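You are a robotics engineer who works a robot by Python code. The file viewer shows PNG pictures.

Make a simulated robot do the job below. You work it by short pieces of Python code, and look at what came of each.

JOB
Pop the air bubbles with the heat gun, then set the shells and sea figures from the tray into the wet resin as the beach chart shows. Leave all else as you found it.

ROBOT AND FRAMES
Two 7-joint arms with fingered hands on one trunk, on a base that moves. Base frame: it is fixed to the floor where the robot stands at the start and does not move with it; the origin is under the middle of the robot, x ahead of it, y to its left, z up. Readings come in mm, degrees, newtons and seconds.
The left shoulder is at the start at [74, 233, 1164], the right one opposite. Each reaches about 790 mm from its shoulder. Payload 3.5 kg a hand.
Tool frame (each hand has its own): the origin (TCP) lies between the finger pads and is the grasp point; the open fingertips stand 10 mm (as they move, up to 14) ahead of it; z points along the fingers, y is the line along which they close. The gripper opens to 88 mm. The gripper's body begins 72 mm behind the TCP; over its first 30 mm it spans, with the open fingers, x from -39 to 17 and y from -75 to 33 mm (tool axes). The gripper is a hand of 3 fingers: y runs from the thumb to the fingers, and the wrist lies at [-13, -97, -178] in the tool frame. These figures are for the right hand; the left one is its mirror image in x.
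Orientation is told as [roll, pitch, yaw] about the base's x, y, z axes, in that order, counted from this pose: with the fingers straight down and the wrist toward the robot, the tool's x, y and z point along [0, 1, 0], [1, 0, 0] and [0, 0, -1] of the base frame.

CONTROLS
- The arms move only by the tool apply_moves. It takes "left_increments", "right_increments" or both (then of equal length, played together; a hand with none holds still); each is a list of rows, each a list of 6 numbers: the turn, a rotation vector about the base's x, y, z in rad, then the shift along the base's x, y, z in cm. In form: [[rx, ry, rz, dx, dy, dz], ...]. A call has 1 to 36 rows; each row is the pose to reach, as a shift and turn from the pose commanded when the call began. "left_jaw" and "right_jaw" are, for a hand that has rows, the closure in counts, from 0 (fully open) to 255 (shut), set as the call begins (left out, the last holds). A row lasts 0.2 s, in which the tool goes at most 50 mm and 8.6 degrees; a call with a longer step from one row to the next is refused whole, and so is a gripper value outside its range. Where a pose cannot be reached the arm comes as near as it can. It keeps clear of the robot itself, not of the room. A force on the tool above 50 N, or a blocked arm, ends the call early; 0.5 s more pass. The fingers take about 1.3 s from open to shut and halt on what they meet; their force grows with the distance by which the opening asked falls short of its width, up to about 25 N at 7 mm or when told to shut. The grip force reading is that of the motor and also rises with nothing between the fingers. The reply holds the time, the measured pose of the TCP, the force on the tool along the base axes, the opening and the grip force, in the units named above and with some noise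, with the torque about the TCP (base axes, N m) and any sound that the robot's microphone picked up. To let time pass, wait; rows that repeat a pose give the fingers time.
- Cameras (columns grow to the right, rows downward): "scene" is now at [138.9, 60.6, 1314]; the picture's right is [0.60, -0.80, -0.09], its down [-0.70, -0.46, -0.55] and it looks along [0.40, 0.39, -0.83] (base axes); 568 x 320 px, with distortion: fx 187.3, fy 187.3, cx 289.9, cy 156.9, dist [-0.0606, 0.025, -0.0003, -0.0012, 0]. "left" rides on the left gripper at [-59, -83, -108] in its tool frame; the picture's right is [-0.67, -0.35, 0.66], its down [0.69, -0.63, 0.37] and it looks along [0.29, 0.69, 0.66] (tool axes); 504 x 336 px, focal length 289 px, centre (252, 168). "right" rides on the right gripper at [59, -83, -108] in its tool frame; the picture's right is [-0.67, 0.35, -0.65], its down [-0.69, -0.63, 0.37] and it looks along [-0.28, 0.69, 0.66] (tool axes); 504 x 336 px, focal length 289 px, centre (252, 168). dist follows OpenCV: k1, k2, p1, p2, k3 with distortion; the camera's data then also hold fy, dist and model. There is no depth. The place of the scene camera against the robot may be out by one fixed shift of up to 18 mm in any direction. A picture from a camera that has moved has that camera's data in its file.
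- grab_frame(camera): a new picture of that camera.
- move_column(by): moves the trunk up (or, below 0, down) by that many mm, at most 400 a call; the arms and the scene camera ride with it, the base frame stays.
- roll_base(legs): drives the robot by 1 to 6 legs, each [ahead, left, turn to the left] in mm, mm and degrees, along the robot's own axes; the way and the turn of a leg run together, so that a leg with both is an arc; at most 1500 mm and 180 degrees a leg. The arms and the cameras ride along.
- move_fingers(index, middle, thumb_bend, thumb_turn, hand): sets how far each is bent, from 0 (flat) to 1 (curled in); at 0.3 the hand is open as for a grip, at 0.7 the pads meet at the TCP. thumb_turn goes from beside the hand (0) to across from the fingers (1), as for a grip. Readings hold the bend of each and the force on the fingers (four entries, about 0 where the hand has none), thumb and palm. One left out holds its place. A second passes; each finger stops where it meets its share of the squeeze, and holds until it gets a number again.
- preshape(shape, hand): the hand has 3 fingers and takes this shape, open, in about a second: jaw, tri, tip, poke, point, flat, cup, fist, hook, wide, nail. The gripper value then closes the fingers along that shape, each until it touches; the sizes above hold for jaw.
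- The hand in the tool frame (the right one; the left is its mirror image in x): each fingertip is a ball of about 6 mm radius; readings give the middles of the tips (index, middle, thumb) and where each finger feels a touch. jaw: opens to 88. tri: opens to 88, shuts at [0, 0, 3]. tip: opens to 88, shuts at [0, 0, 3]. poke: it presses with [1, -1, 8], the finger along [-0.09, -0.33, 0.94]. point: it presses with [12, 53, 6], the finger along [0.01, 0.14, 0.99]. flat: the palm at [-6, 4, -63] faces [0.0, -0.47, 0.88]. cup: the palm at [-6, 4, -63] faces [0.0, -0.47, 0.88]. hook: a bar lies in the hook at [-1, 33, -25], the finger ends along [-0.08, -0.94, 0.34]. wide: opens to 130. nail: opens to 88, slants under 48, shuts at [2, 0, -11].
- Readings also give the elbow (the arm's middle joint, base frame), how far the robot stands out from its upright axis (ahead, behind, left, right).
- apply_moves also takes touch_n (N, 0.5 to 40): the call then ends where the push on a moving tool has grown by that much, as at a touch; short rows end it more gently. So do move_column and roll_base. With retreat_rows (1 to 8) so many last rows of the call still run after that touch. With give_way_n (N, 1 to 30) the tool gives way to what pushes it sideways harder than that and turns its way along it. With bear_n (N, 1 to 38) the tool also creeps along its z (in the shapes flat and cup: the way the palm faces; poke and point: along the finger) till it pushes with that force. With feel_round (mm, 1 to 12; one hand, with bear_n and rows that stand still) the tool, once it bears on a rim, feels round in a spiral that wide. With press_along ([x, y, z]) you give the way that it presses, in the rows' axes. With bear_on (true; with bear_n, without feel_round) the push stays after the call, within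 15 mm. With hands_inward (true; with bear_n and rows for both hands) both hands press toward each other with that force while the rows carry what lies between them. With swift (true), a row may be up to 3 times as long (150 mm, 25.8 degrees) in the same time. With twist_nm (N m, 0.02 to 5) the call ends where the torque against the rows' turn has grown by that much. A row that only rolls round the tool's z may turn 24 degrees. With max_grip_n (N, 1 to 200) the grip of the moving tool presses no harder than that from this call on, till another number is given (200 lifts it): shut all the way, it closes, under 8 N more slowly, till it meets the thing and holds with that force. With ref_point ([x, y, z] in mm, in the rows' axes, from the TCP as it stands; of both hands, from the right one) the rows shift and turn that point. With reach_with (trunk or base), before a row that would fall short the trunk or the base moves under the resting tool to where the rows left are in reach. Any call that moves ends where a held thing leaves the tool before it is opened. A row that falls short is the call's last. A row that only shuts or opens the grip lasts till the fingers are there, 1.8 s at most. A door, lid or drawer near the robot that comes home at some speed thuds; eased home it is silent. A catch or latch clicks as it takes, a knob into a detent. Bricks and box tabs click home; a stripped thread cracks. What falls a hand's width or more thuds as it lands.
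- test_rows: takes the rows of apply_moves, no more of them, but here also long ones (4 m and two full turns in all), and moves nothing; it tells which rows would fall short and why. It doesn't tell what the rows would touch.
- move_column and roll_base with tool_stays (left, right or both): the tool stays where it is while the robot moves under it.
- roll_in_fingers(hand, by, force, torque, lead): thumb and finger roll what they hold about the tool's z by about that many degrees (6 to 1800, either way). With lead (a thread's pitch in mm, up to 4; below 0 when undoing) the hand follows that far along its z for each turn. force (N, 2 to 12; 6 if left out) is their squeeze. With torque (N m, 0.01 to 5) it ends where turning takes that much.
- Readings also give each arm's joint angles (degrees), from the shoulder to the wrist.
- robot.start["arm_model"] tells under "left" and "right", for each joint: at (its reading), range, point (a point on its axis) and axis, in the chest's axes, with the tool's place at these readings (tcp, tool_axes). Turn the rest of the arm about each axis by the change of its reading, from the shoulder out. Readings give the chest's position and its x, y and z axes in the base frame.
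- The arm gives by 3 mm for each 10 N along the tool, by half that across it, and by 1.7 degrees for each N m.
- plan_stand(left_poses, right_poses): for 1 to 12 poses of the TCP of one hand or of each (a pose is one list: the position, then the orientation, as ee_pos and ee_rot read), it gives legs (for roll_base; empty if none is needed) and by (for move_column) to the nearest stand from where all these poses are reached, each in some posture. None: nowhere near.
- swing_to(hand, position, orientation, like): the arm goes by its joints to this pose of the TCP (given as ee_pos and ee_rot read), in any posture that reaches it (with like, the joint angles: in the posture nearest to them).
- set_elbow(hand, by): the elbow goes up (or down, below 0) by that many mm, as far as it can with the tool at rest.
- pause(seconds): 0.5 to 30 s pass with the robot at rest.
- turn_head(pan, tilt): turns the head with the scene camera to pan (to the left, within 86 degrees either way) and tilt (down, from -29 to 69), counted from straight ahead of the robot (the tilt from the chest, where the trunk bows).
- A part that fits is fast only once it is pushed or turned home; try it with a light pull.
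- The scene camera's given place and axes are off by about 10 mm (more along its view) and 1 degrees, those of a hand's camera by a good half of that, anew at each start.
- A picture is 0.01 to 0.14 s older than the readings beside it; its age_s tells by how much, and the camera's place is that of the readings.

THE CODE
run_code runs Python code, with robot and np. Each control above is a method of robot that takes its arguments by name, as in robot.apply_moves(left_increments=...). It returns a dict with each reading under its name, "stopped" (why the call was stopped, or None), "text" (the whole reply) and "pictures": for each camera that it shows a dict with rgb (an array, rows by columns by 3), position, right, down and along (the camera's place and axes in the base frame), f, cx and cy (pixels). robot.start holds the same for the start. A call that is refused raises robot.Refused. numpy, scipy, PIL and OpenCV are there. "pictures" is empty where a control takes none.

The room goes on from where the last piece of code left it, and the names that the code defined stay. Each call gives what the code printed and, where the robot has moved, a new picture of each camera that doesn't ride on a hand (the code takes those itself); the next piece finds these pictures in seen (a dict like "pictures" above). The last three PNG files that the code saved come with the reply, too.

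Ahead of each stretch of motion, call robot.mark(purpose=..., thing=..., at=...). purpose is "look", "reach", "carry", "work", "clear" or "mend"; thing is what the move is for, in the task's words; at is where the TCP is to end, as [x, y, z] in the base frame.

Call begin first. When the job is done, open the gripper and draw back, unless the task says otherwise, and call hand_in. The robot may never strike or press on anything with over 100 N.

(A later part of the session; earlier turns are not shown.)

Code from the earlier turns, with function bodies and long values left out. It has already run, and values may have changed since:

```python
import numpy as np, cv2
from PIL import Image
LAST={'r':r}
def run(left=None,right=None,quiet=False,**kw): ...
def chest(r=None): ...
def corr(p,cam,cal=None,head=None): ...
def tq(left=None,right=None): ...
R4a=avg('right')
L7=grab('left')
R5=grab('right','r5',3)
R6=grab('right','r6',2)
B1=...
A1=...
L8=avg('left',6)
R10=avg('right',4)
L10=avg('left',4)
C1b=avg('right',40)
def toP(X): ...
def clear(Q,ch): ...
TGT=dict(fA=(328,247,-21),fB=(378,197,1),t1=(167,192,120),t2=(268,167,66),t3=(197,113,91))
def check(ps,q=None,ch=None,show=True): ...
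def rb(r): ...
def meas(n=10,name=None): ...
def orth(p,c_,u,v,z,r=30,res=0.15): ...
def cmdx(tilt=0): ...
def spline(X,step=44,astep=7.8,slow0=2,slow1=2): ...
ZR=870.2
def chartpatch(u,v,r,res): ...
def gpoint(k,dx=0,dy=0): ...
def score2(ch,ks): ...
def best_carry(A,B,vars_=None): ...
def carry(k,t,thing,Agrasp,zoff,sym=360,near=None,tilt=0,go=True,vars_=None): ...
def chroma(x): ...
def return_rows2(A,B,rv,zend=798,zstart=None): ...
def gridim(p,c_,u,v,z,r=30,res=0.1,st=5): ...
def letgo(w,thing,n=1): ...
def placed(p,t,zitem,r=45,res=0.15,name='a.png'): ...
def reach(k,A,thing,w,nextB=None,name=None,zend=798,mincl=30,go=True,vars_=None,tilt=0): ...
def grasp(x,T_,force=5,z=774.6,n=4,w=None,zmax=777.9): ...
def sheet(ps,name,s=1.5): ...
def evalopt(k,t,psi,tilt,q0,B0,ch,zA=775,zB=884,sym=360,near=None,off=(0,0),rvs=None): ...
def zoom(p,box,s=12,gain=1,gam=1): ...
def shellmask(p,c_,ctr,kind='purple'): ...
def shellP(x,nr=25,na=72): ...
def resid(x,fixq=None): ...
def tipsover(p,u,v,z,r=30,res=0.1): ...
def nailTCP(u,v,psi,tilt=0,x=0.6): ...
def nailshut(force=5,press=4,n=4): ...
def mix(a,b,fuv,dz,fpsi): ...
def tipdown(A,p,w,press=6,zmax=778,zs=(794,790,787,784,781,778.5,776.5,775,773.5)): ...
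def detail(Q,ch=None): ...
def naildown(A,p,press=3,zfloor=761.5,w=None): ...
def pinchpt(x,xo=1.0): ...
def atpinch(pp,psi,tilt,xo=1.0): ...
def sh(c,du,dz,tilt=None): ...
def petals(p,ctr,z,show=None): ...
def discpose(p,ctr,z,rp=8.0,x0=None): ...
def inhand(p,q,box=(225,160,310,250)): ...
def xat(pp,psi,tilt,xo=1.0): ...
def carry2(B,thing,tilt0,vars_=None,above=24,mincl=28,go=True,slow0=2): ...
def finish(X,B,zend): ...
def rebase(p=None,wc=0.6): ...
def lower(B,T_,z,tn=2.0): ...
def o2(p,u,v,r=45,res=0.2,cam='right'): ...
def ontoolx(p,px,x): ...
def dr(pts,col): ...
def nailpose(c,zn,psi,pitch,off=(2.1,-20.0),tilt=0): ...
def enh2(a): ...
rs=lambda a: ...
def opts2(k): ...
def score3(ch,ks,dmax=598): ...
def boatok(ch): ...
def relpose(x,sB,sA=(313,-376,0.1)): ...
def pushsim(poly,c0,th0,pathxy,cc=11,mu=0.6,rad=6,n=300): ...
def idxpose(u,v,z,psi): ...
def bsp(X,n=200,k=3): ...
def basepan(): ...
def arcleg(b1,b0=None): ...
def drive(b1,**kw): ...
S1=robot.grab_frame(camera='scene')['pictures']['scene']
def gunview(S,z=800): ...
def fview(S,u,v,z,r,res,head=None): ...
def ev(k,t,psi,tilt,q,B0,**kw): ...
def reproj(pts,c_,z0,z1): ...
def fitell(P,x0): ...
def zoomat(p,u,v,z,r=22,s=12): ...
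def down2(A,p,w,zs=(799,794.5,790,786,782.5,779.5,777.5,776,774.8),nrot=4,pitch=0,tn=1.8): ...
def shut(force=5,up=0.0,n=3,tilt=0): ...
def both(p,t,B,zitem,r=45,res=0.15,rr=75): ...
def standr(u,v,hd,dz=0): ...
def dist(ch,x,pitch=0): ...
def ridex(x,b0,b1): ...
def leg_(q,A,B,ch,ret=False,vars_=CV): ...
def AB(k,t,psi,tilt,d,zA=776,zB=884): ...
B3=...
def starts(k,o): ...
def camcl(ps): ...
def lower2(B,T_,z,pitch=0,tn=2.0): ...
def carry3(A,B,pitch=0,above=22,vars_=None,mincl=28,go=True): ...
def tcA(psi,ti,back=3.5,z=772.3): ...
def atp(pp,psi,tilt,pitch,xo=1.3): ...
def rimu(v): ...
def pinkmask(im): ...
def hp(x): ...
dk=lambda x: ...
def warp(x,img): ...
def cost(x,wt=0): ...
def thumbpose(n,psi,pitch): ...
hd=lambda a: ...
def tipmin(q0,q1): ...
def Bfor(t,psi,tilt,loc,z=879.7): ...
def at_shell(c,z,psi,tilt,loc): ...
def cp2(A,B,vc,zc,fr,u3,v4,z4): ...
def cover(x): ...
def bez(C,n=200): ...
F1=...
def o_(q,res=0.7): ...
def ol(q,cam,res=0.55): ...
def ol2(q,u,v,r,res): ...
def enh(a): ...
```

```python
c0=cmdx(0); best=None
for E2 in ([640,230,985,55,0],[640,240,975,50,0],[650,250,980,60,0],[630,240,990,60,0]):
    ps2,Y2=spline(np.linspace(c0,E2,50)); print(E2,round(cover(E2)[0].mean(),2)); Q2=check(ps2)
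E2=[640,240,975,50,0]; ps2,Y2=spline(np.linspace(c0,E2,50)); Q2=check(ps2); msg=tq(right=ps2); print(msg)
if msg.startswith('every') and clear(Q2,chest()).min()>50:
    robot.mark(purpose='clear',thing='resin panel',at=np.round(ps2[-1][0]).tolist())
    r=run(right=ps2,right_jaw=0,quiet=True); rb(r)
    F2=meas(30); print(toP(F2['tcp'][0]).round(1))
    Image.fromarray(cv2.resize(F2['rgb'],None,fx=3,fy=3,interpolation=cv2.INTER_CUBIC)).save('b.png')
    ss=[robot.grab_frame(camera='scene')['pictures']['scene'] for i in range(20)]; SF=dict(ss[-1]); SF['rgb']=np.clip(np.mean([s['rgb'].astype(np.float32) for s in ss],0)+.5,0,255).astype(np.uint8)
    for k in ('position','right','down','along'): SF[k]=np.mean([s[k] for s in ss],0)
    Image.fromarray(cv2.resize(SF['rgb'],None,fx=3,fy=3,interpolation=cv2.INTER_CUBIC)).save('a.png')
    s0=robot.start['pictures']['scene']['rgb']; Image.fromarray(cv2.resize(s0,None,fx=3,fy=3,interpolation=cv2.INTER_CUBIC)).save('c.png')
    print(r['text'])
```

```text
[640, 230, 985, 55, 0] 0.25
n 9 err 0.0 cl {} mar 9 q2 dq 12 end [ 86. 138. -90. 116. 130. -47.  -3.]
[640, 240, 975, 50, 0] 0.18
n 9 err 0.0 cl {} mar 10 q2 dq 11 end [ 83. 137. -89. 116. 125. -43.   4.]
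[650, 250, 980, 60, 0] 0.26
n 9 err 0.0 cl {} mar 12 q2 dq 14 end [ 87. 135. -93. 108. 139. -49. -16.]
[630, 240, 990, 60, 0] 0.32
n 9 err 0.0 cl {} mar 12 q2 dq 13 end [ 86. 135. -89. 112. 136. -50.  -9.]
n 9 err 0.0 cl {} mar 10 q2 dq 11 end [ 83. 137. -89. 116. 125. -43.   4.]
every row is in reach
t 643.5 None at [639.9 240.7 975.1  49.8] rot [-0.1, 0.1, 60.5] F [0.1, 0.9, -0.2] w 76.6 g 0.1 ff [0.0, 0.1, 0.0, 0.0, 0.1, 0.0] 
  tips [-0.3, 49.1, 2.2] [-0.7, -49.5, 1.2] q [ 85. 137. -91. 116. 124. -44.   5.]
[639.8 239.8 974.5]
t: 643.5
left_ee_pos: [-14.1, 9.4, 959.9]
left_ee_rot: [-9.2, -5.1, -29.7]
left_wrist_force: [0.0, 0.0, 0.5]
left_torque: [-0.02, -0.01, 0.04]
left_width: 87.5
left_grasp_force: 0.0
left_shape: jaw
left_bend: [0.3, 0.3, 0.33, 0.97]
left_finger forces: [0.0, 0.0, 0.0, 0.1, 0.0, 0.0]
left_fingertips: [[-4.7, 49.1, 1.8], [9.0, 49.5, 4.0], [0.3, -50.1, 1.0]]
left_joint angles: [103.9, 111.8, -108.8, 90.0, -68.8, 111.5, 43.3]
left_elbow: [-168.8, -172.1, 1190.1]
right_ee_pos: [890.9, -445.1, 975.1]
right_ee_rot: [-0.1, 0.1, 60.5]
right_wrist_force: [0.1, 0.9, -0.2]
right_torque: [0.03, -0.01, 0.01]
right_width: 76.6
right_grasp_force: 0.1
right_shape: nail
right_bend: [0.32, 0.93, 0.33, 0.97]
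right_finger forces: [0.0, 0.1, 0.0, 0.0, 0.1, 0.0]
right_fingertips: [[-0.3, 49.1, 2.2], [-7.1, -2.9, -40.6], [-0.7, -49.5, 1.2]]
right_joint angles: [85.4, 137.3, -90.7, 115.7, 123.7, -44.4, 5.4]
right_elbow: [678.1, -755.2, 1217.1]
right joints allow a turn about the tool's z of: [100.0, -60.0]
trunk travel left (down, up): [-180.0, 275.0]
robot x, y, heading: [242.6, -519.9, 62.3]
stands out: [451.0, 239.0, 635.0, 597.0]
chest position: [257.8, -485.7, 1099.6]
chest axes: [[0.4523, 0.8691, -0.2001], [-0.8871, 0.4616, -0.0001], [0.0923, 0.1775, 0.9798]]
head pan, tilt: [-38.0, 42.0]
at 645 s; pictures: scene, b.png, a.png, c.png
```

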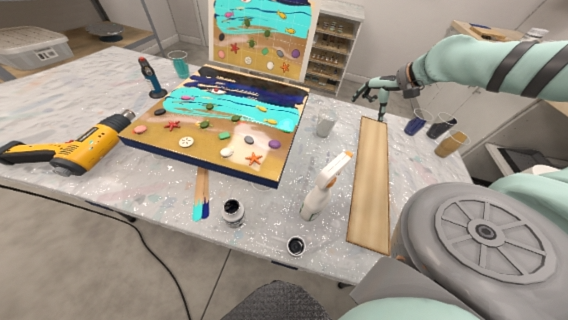

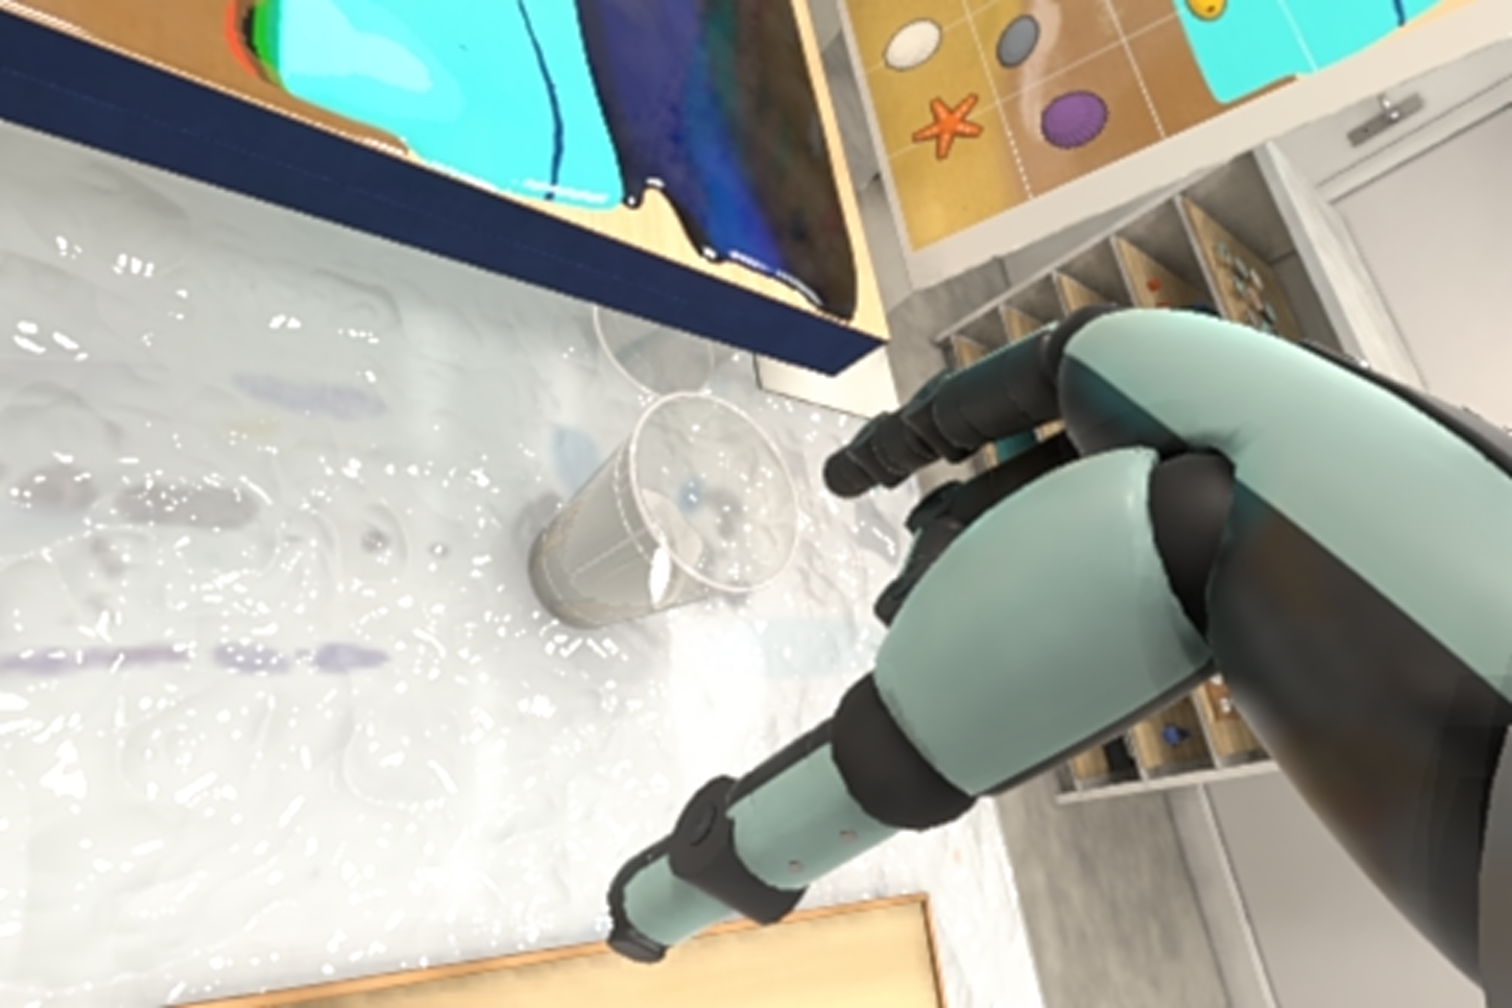

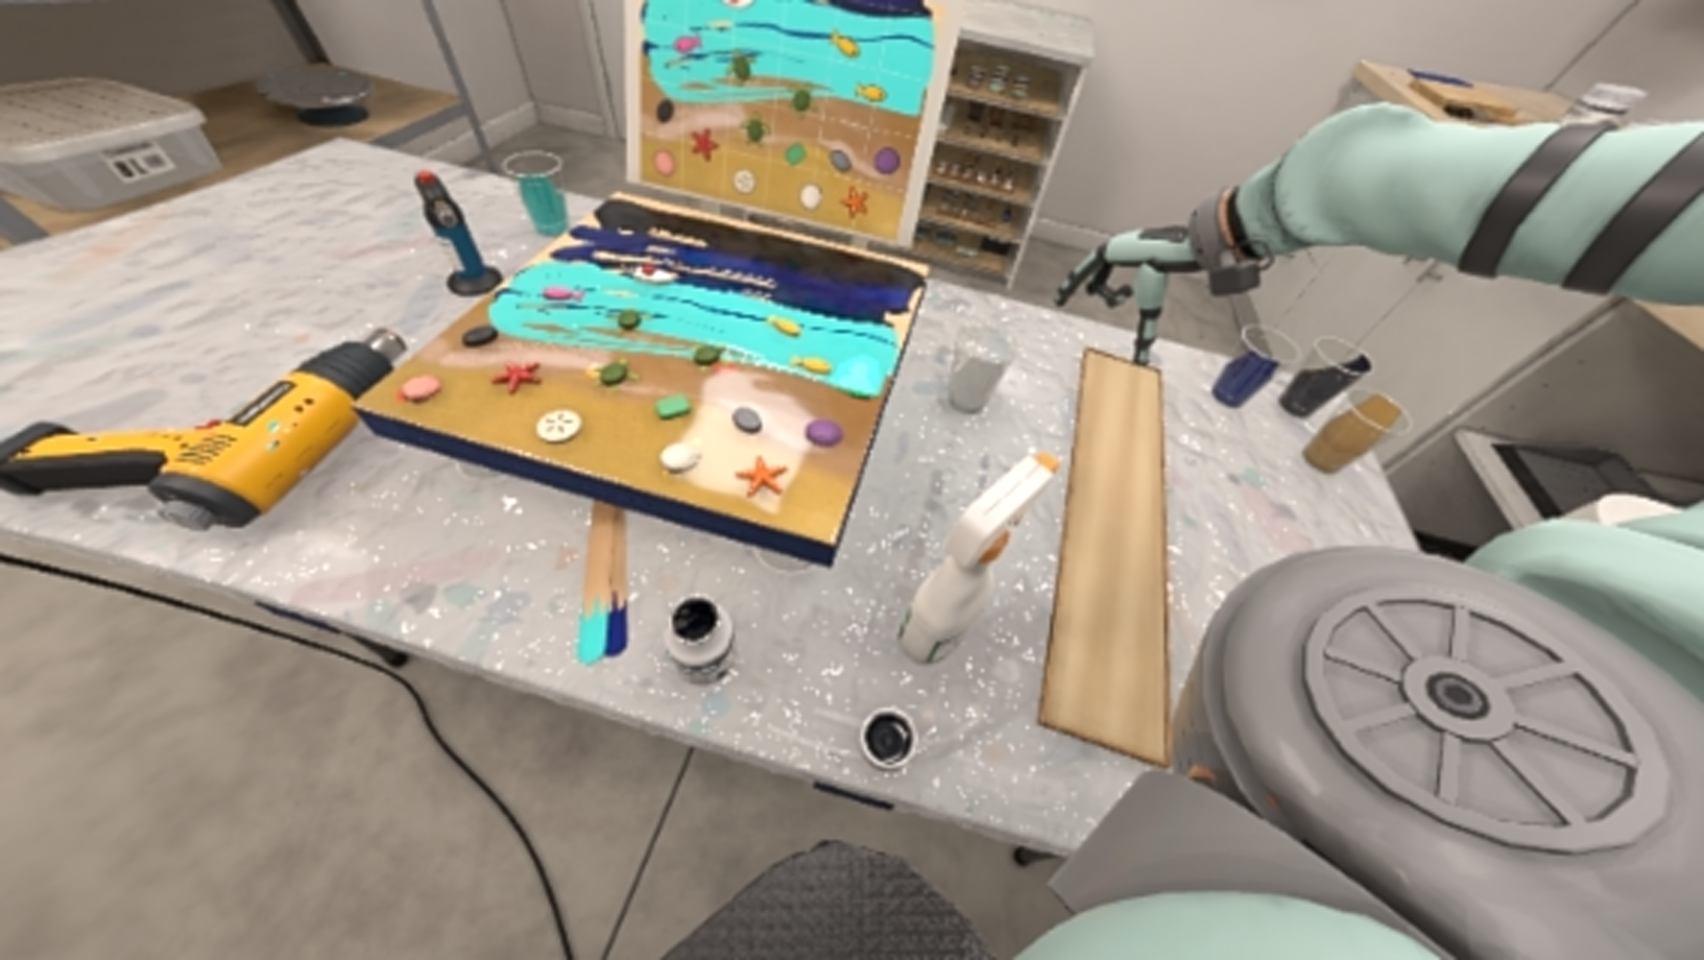

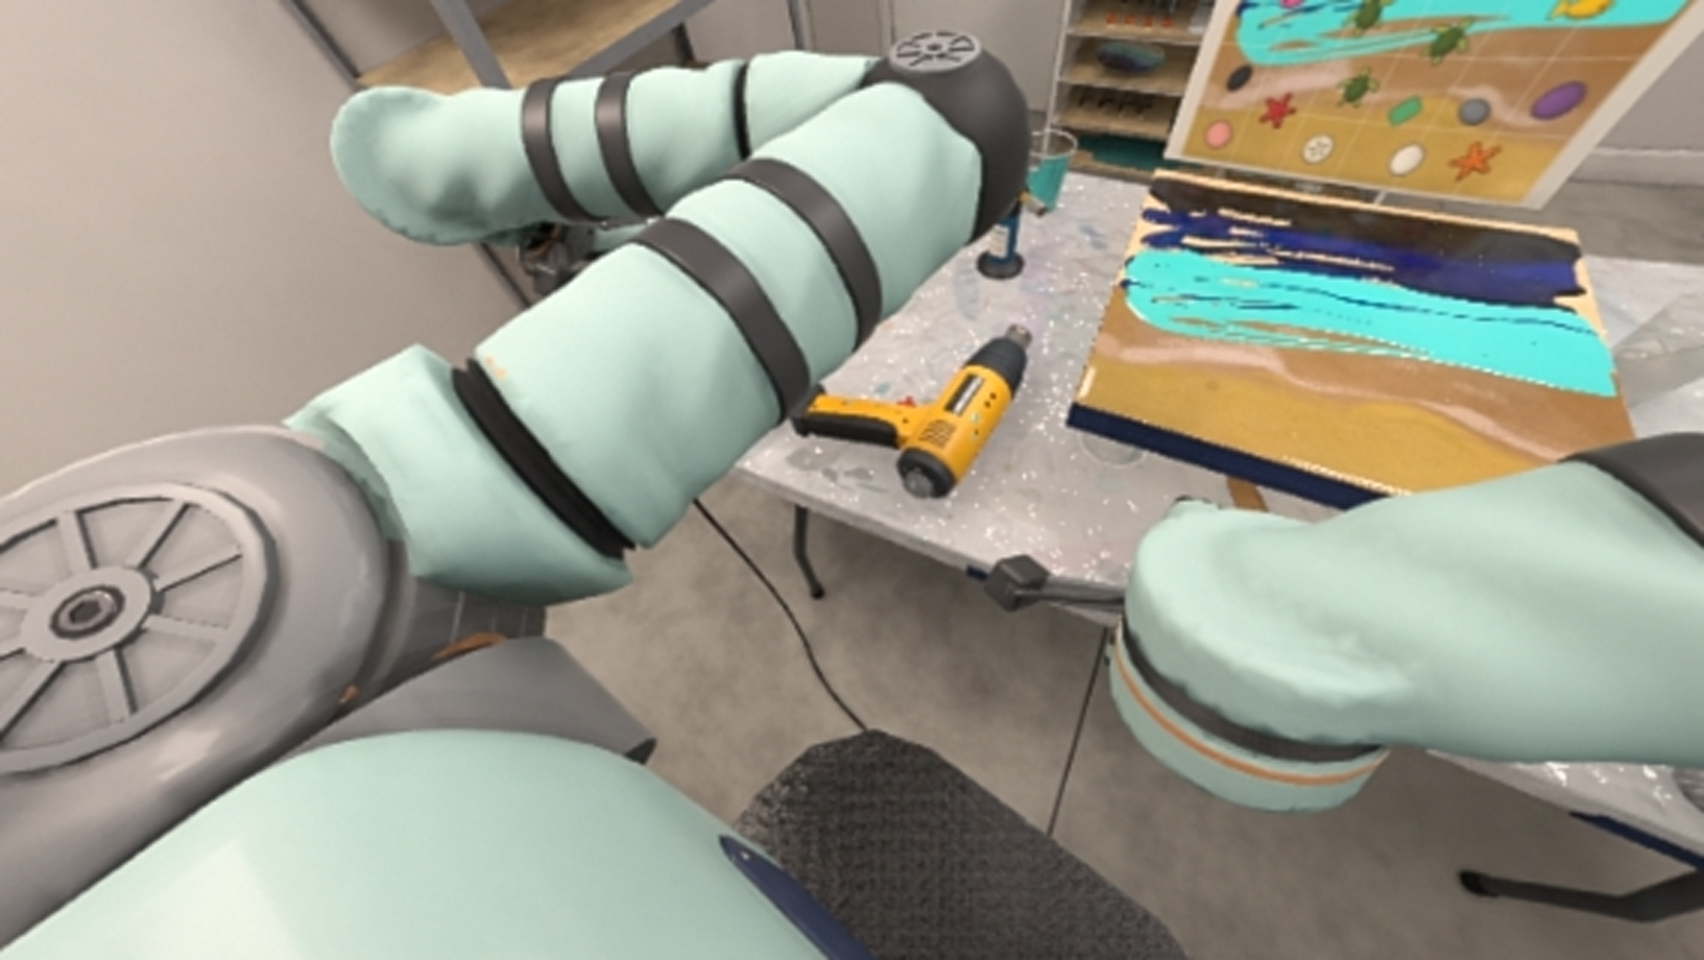

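```python
a=fview(SF,228,228,ZR+3,245,0.6); b=np.clip(chartpatch(228,228,245,0.6),0,255).astype(np.uint8)
for k,t in TGT.items():
    for im in (a,b): cv2.drawMarker(im,(int((t[0]+17)/0.6),int((473-t[1])/0.6)),(255,0,0),0,10,1)
Image.fromarray(np.hstack([a,b])).save('a.png')
def sv(S,**k):
    try: return fview(S,300,150,765,620,1.4)
    except Exception as e: print(e); return np.zeros((885,885,3),np.uint8)
x,y=sv(S1),sv(SF); Image.fromarray(np.hstack([x,y])).save('b.png')
print([l for l in LAST['r']['text'].split('\n') if 'heard' in l or 'sound' in l])
```

```text
[]
at 645 s; pictures: a.png, b.png
```

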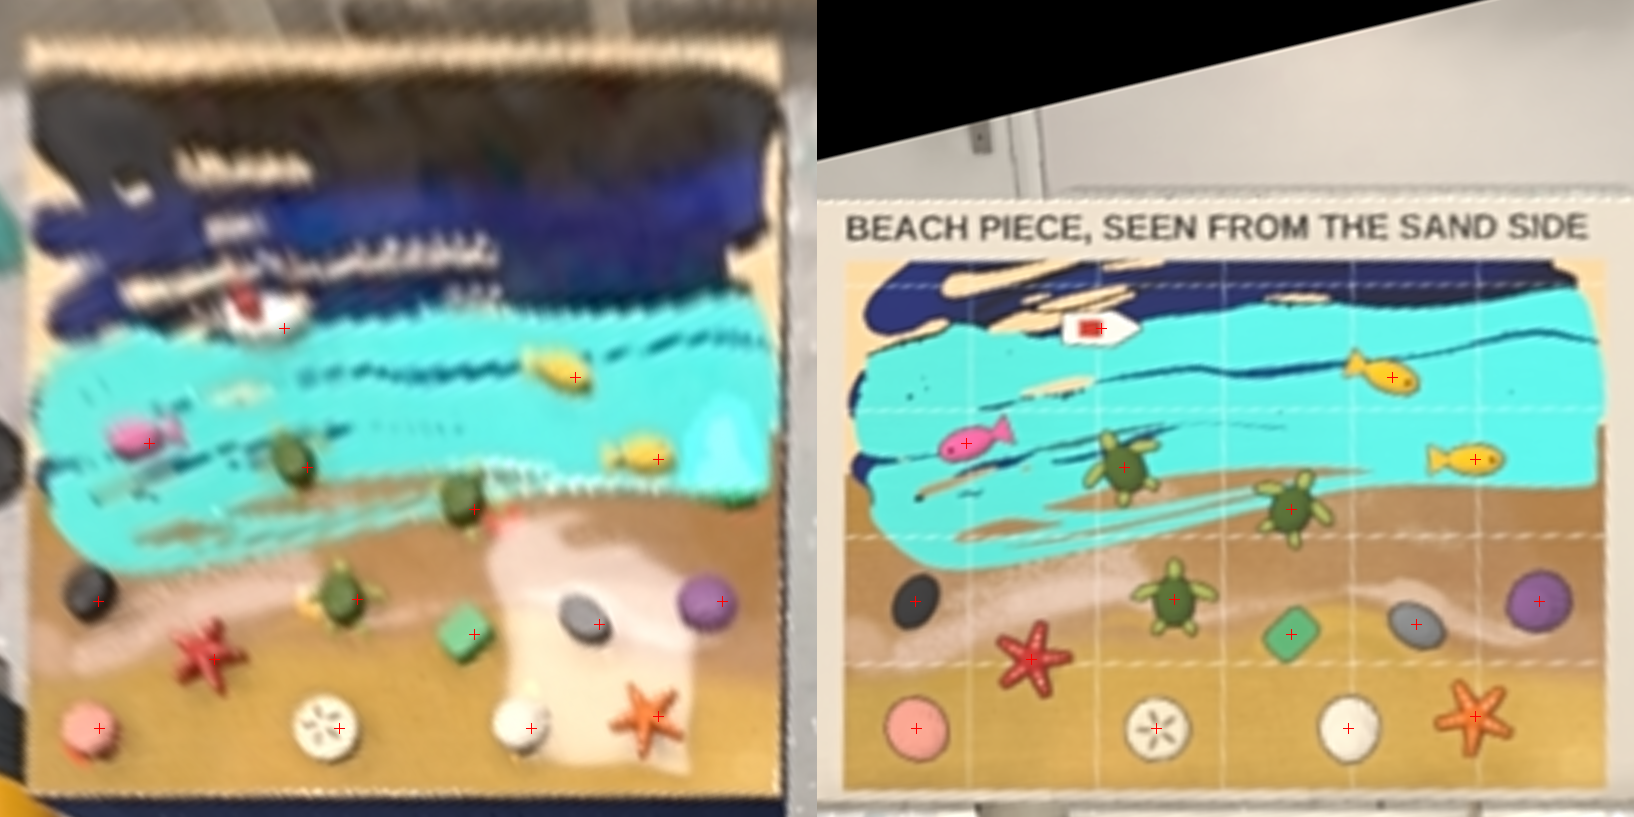

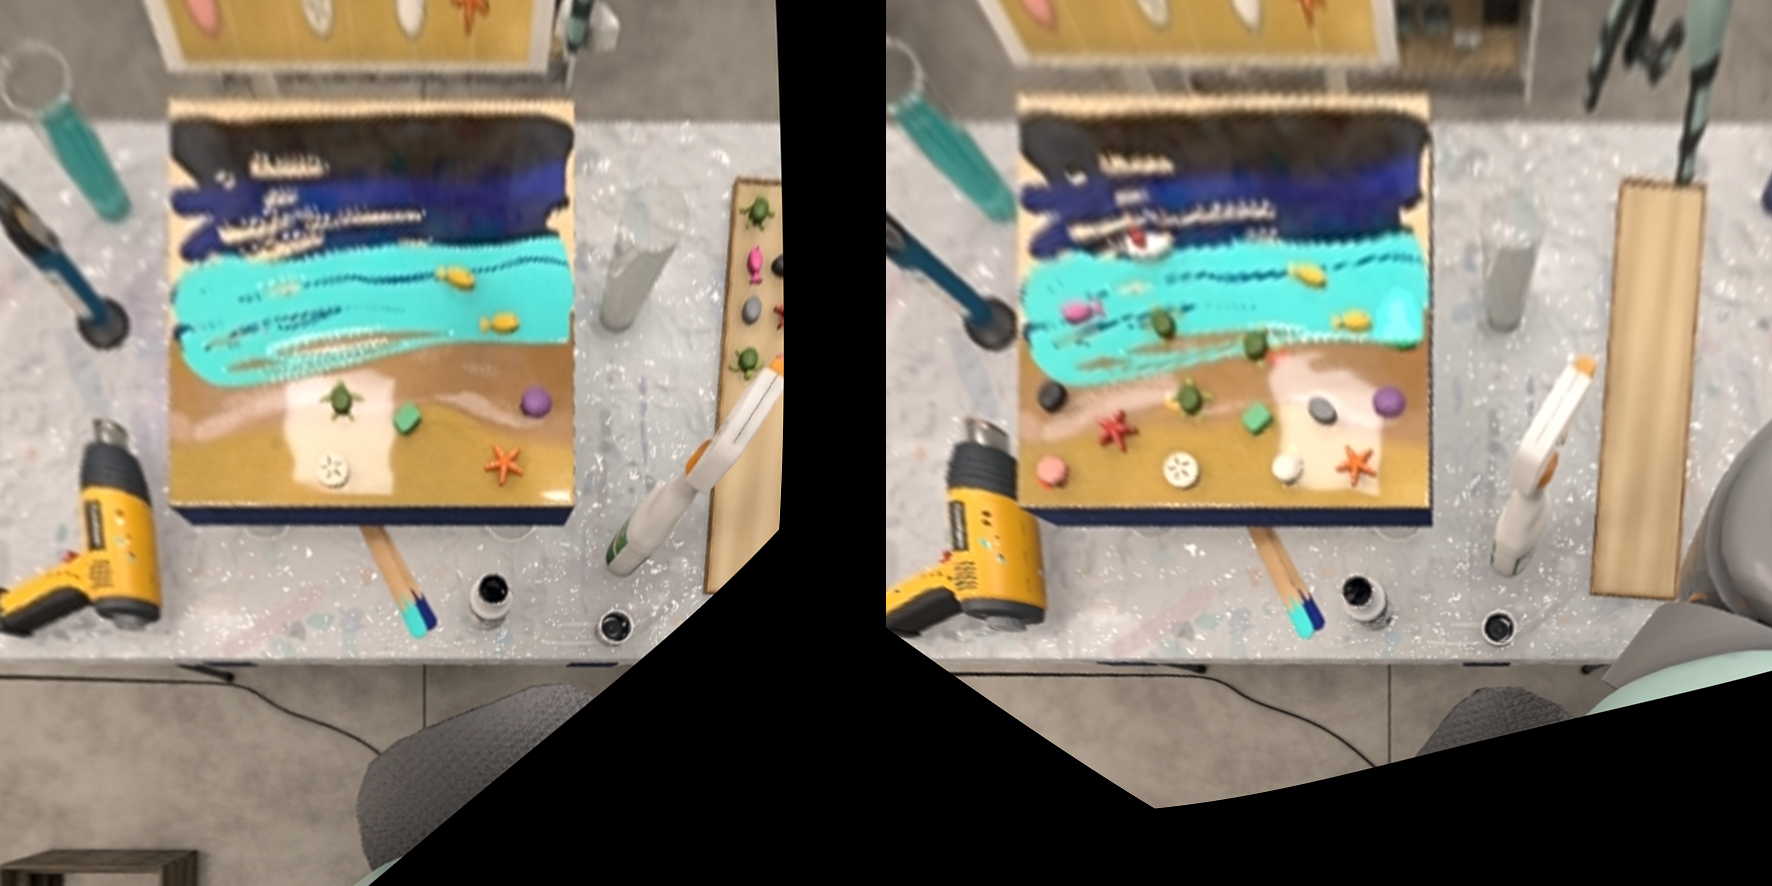

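Request:
hand_in()

```text
Handed in.
```

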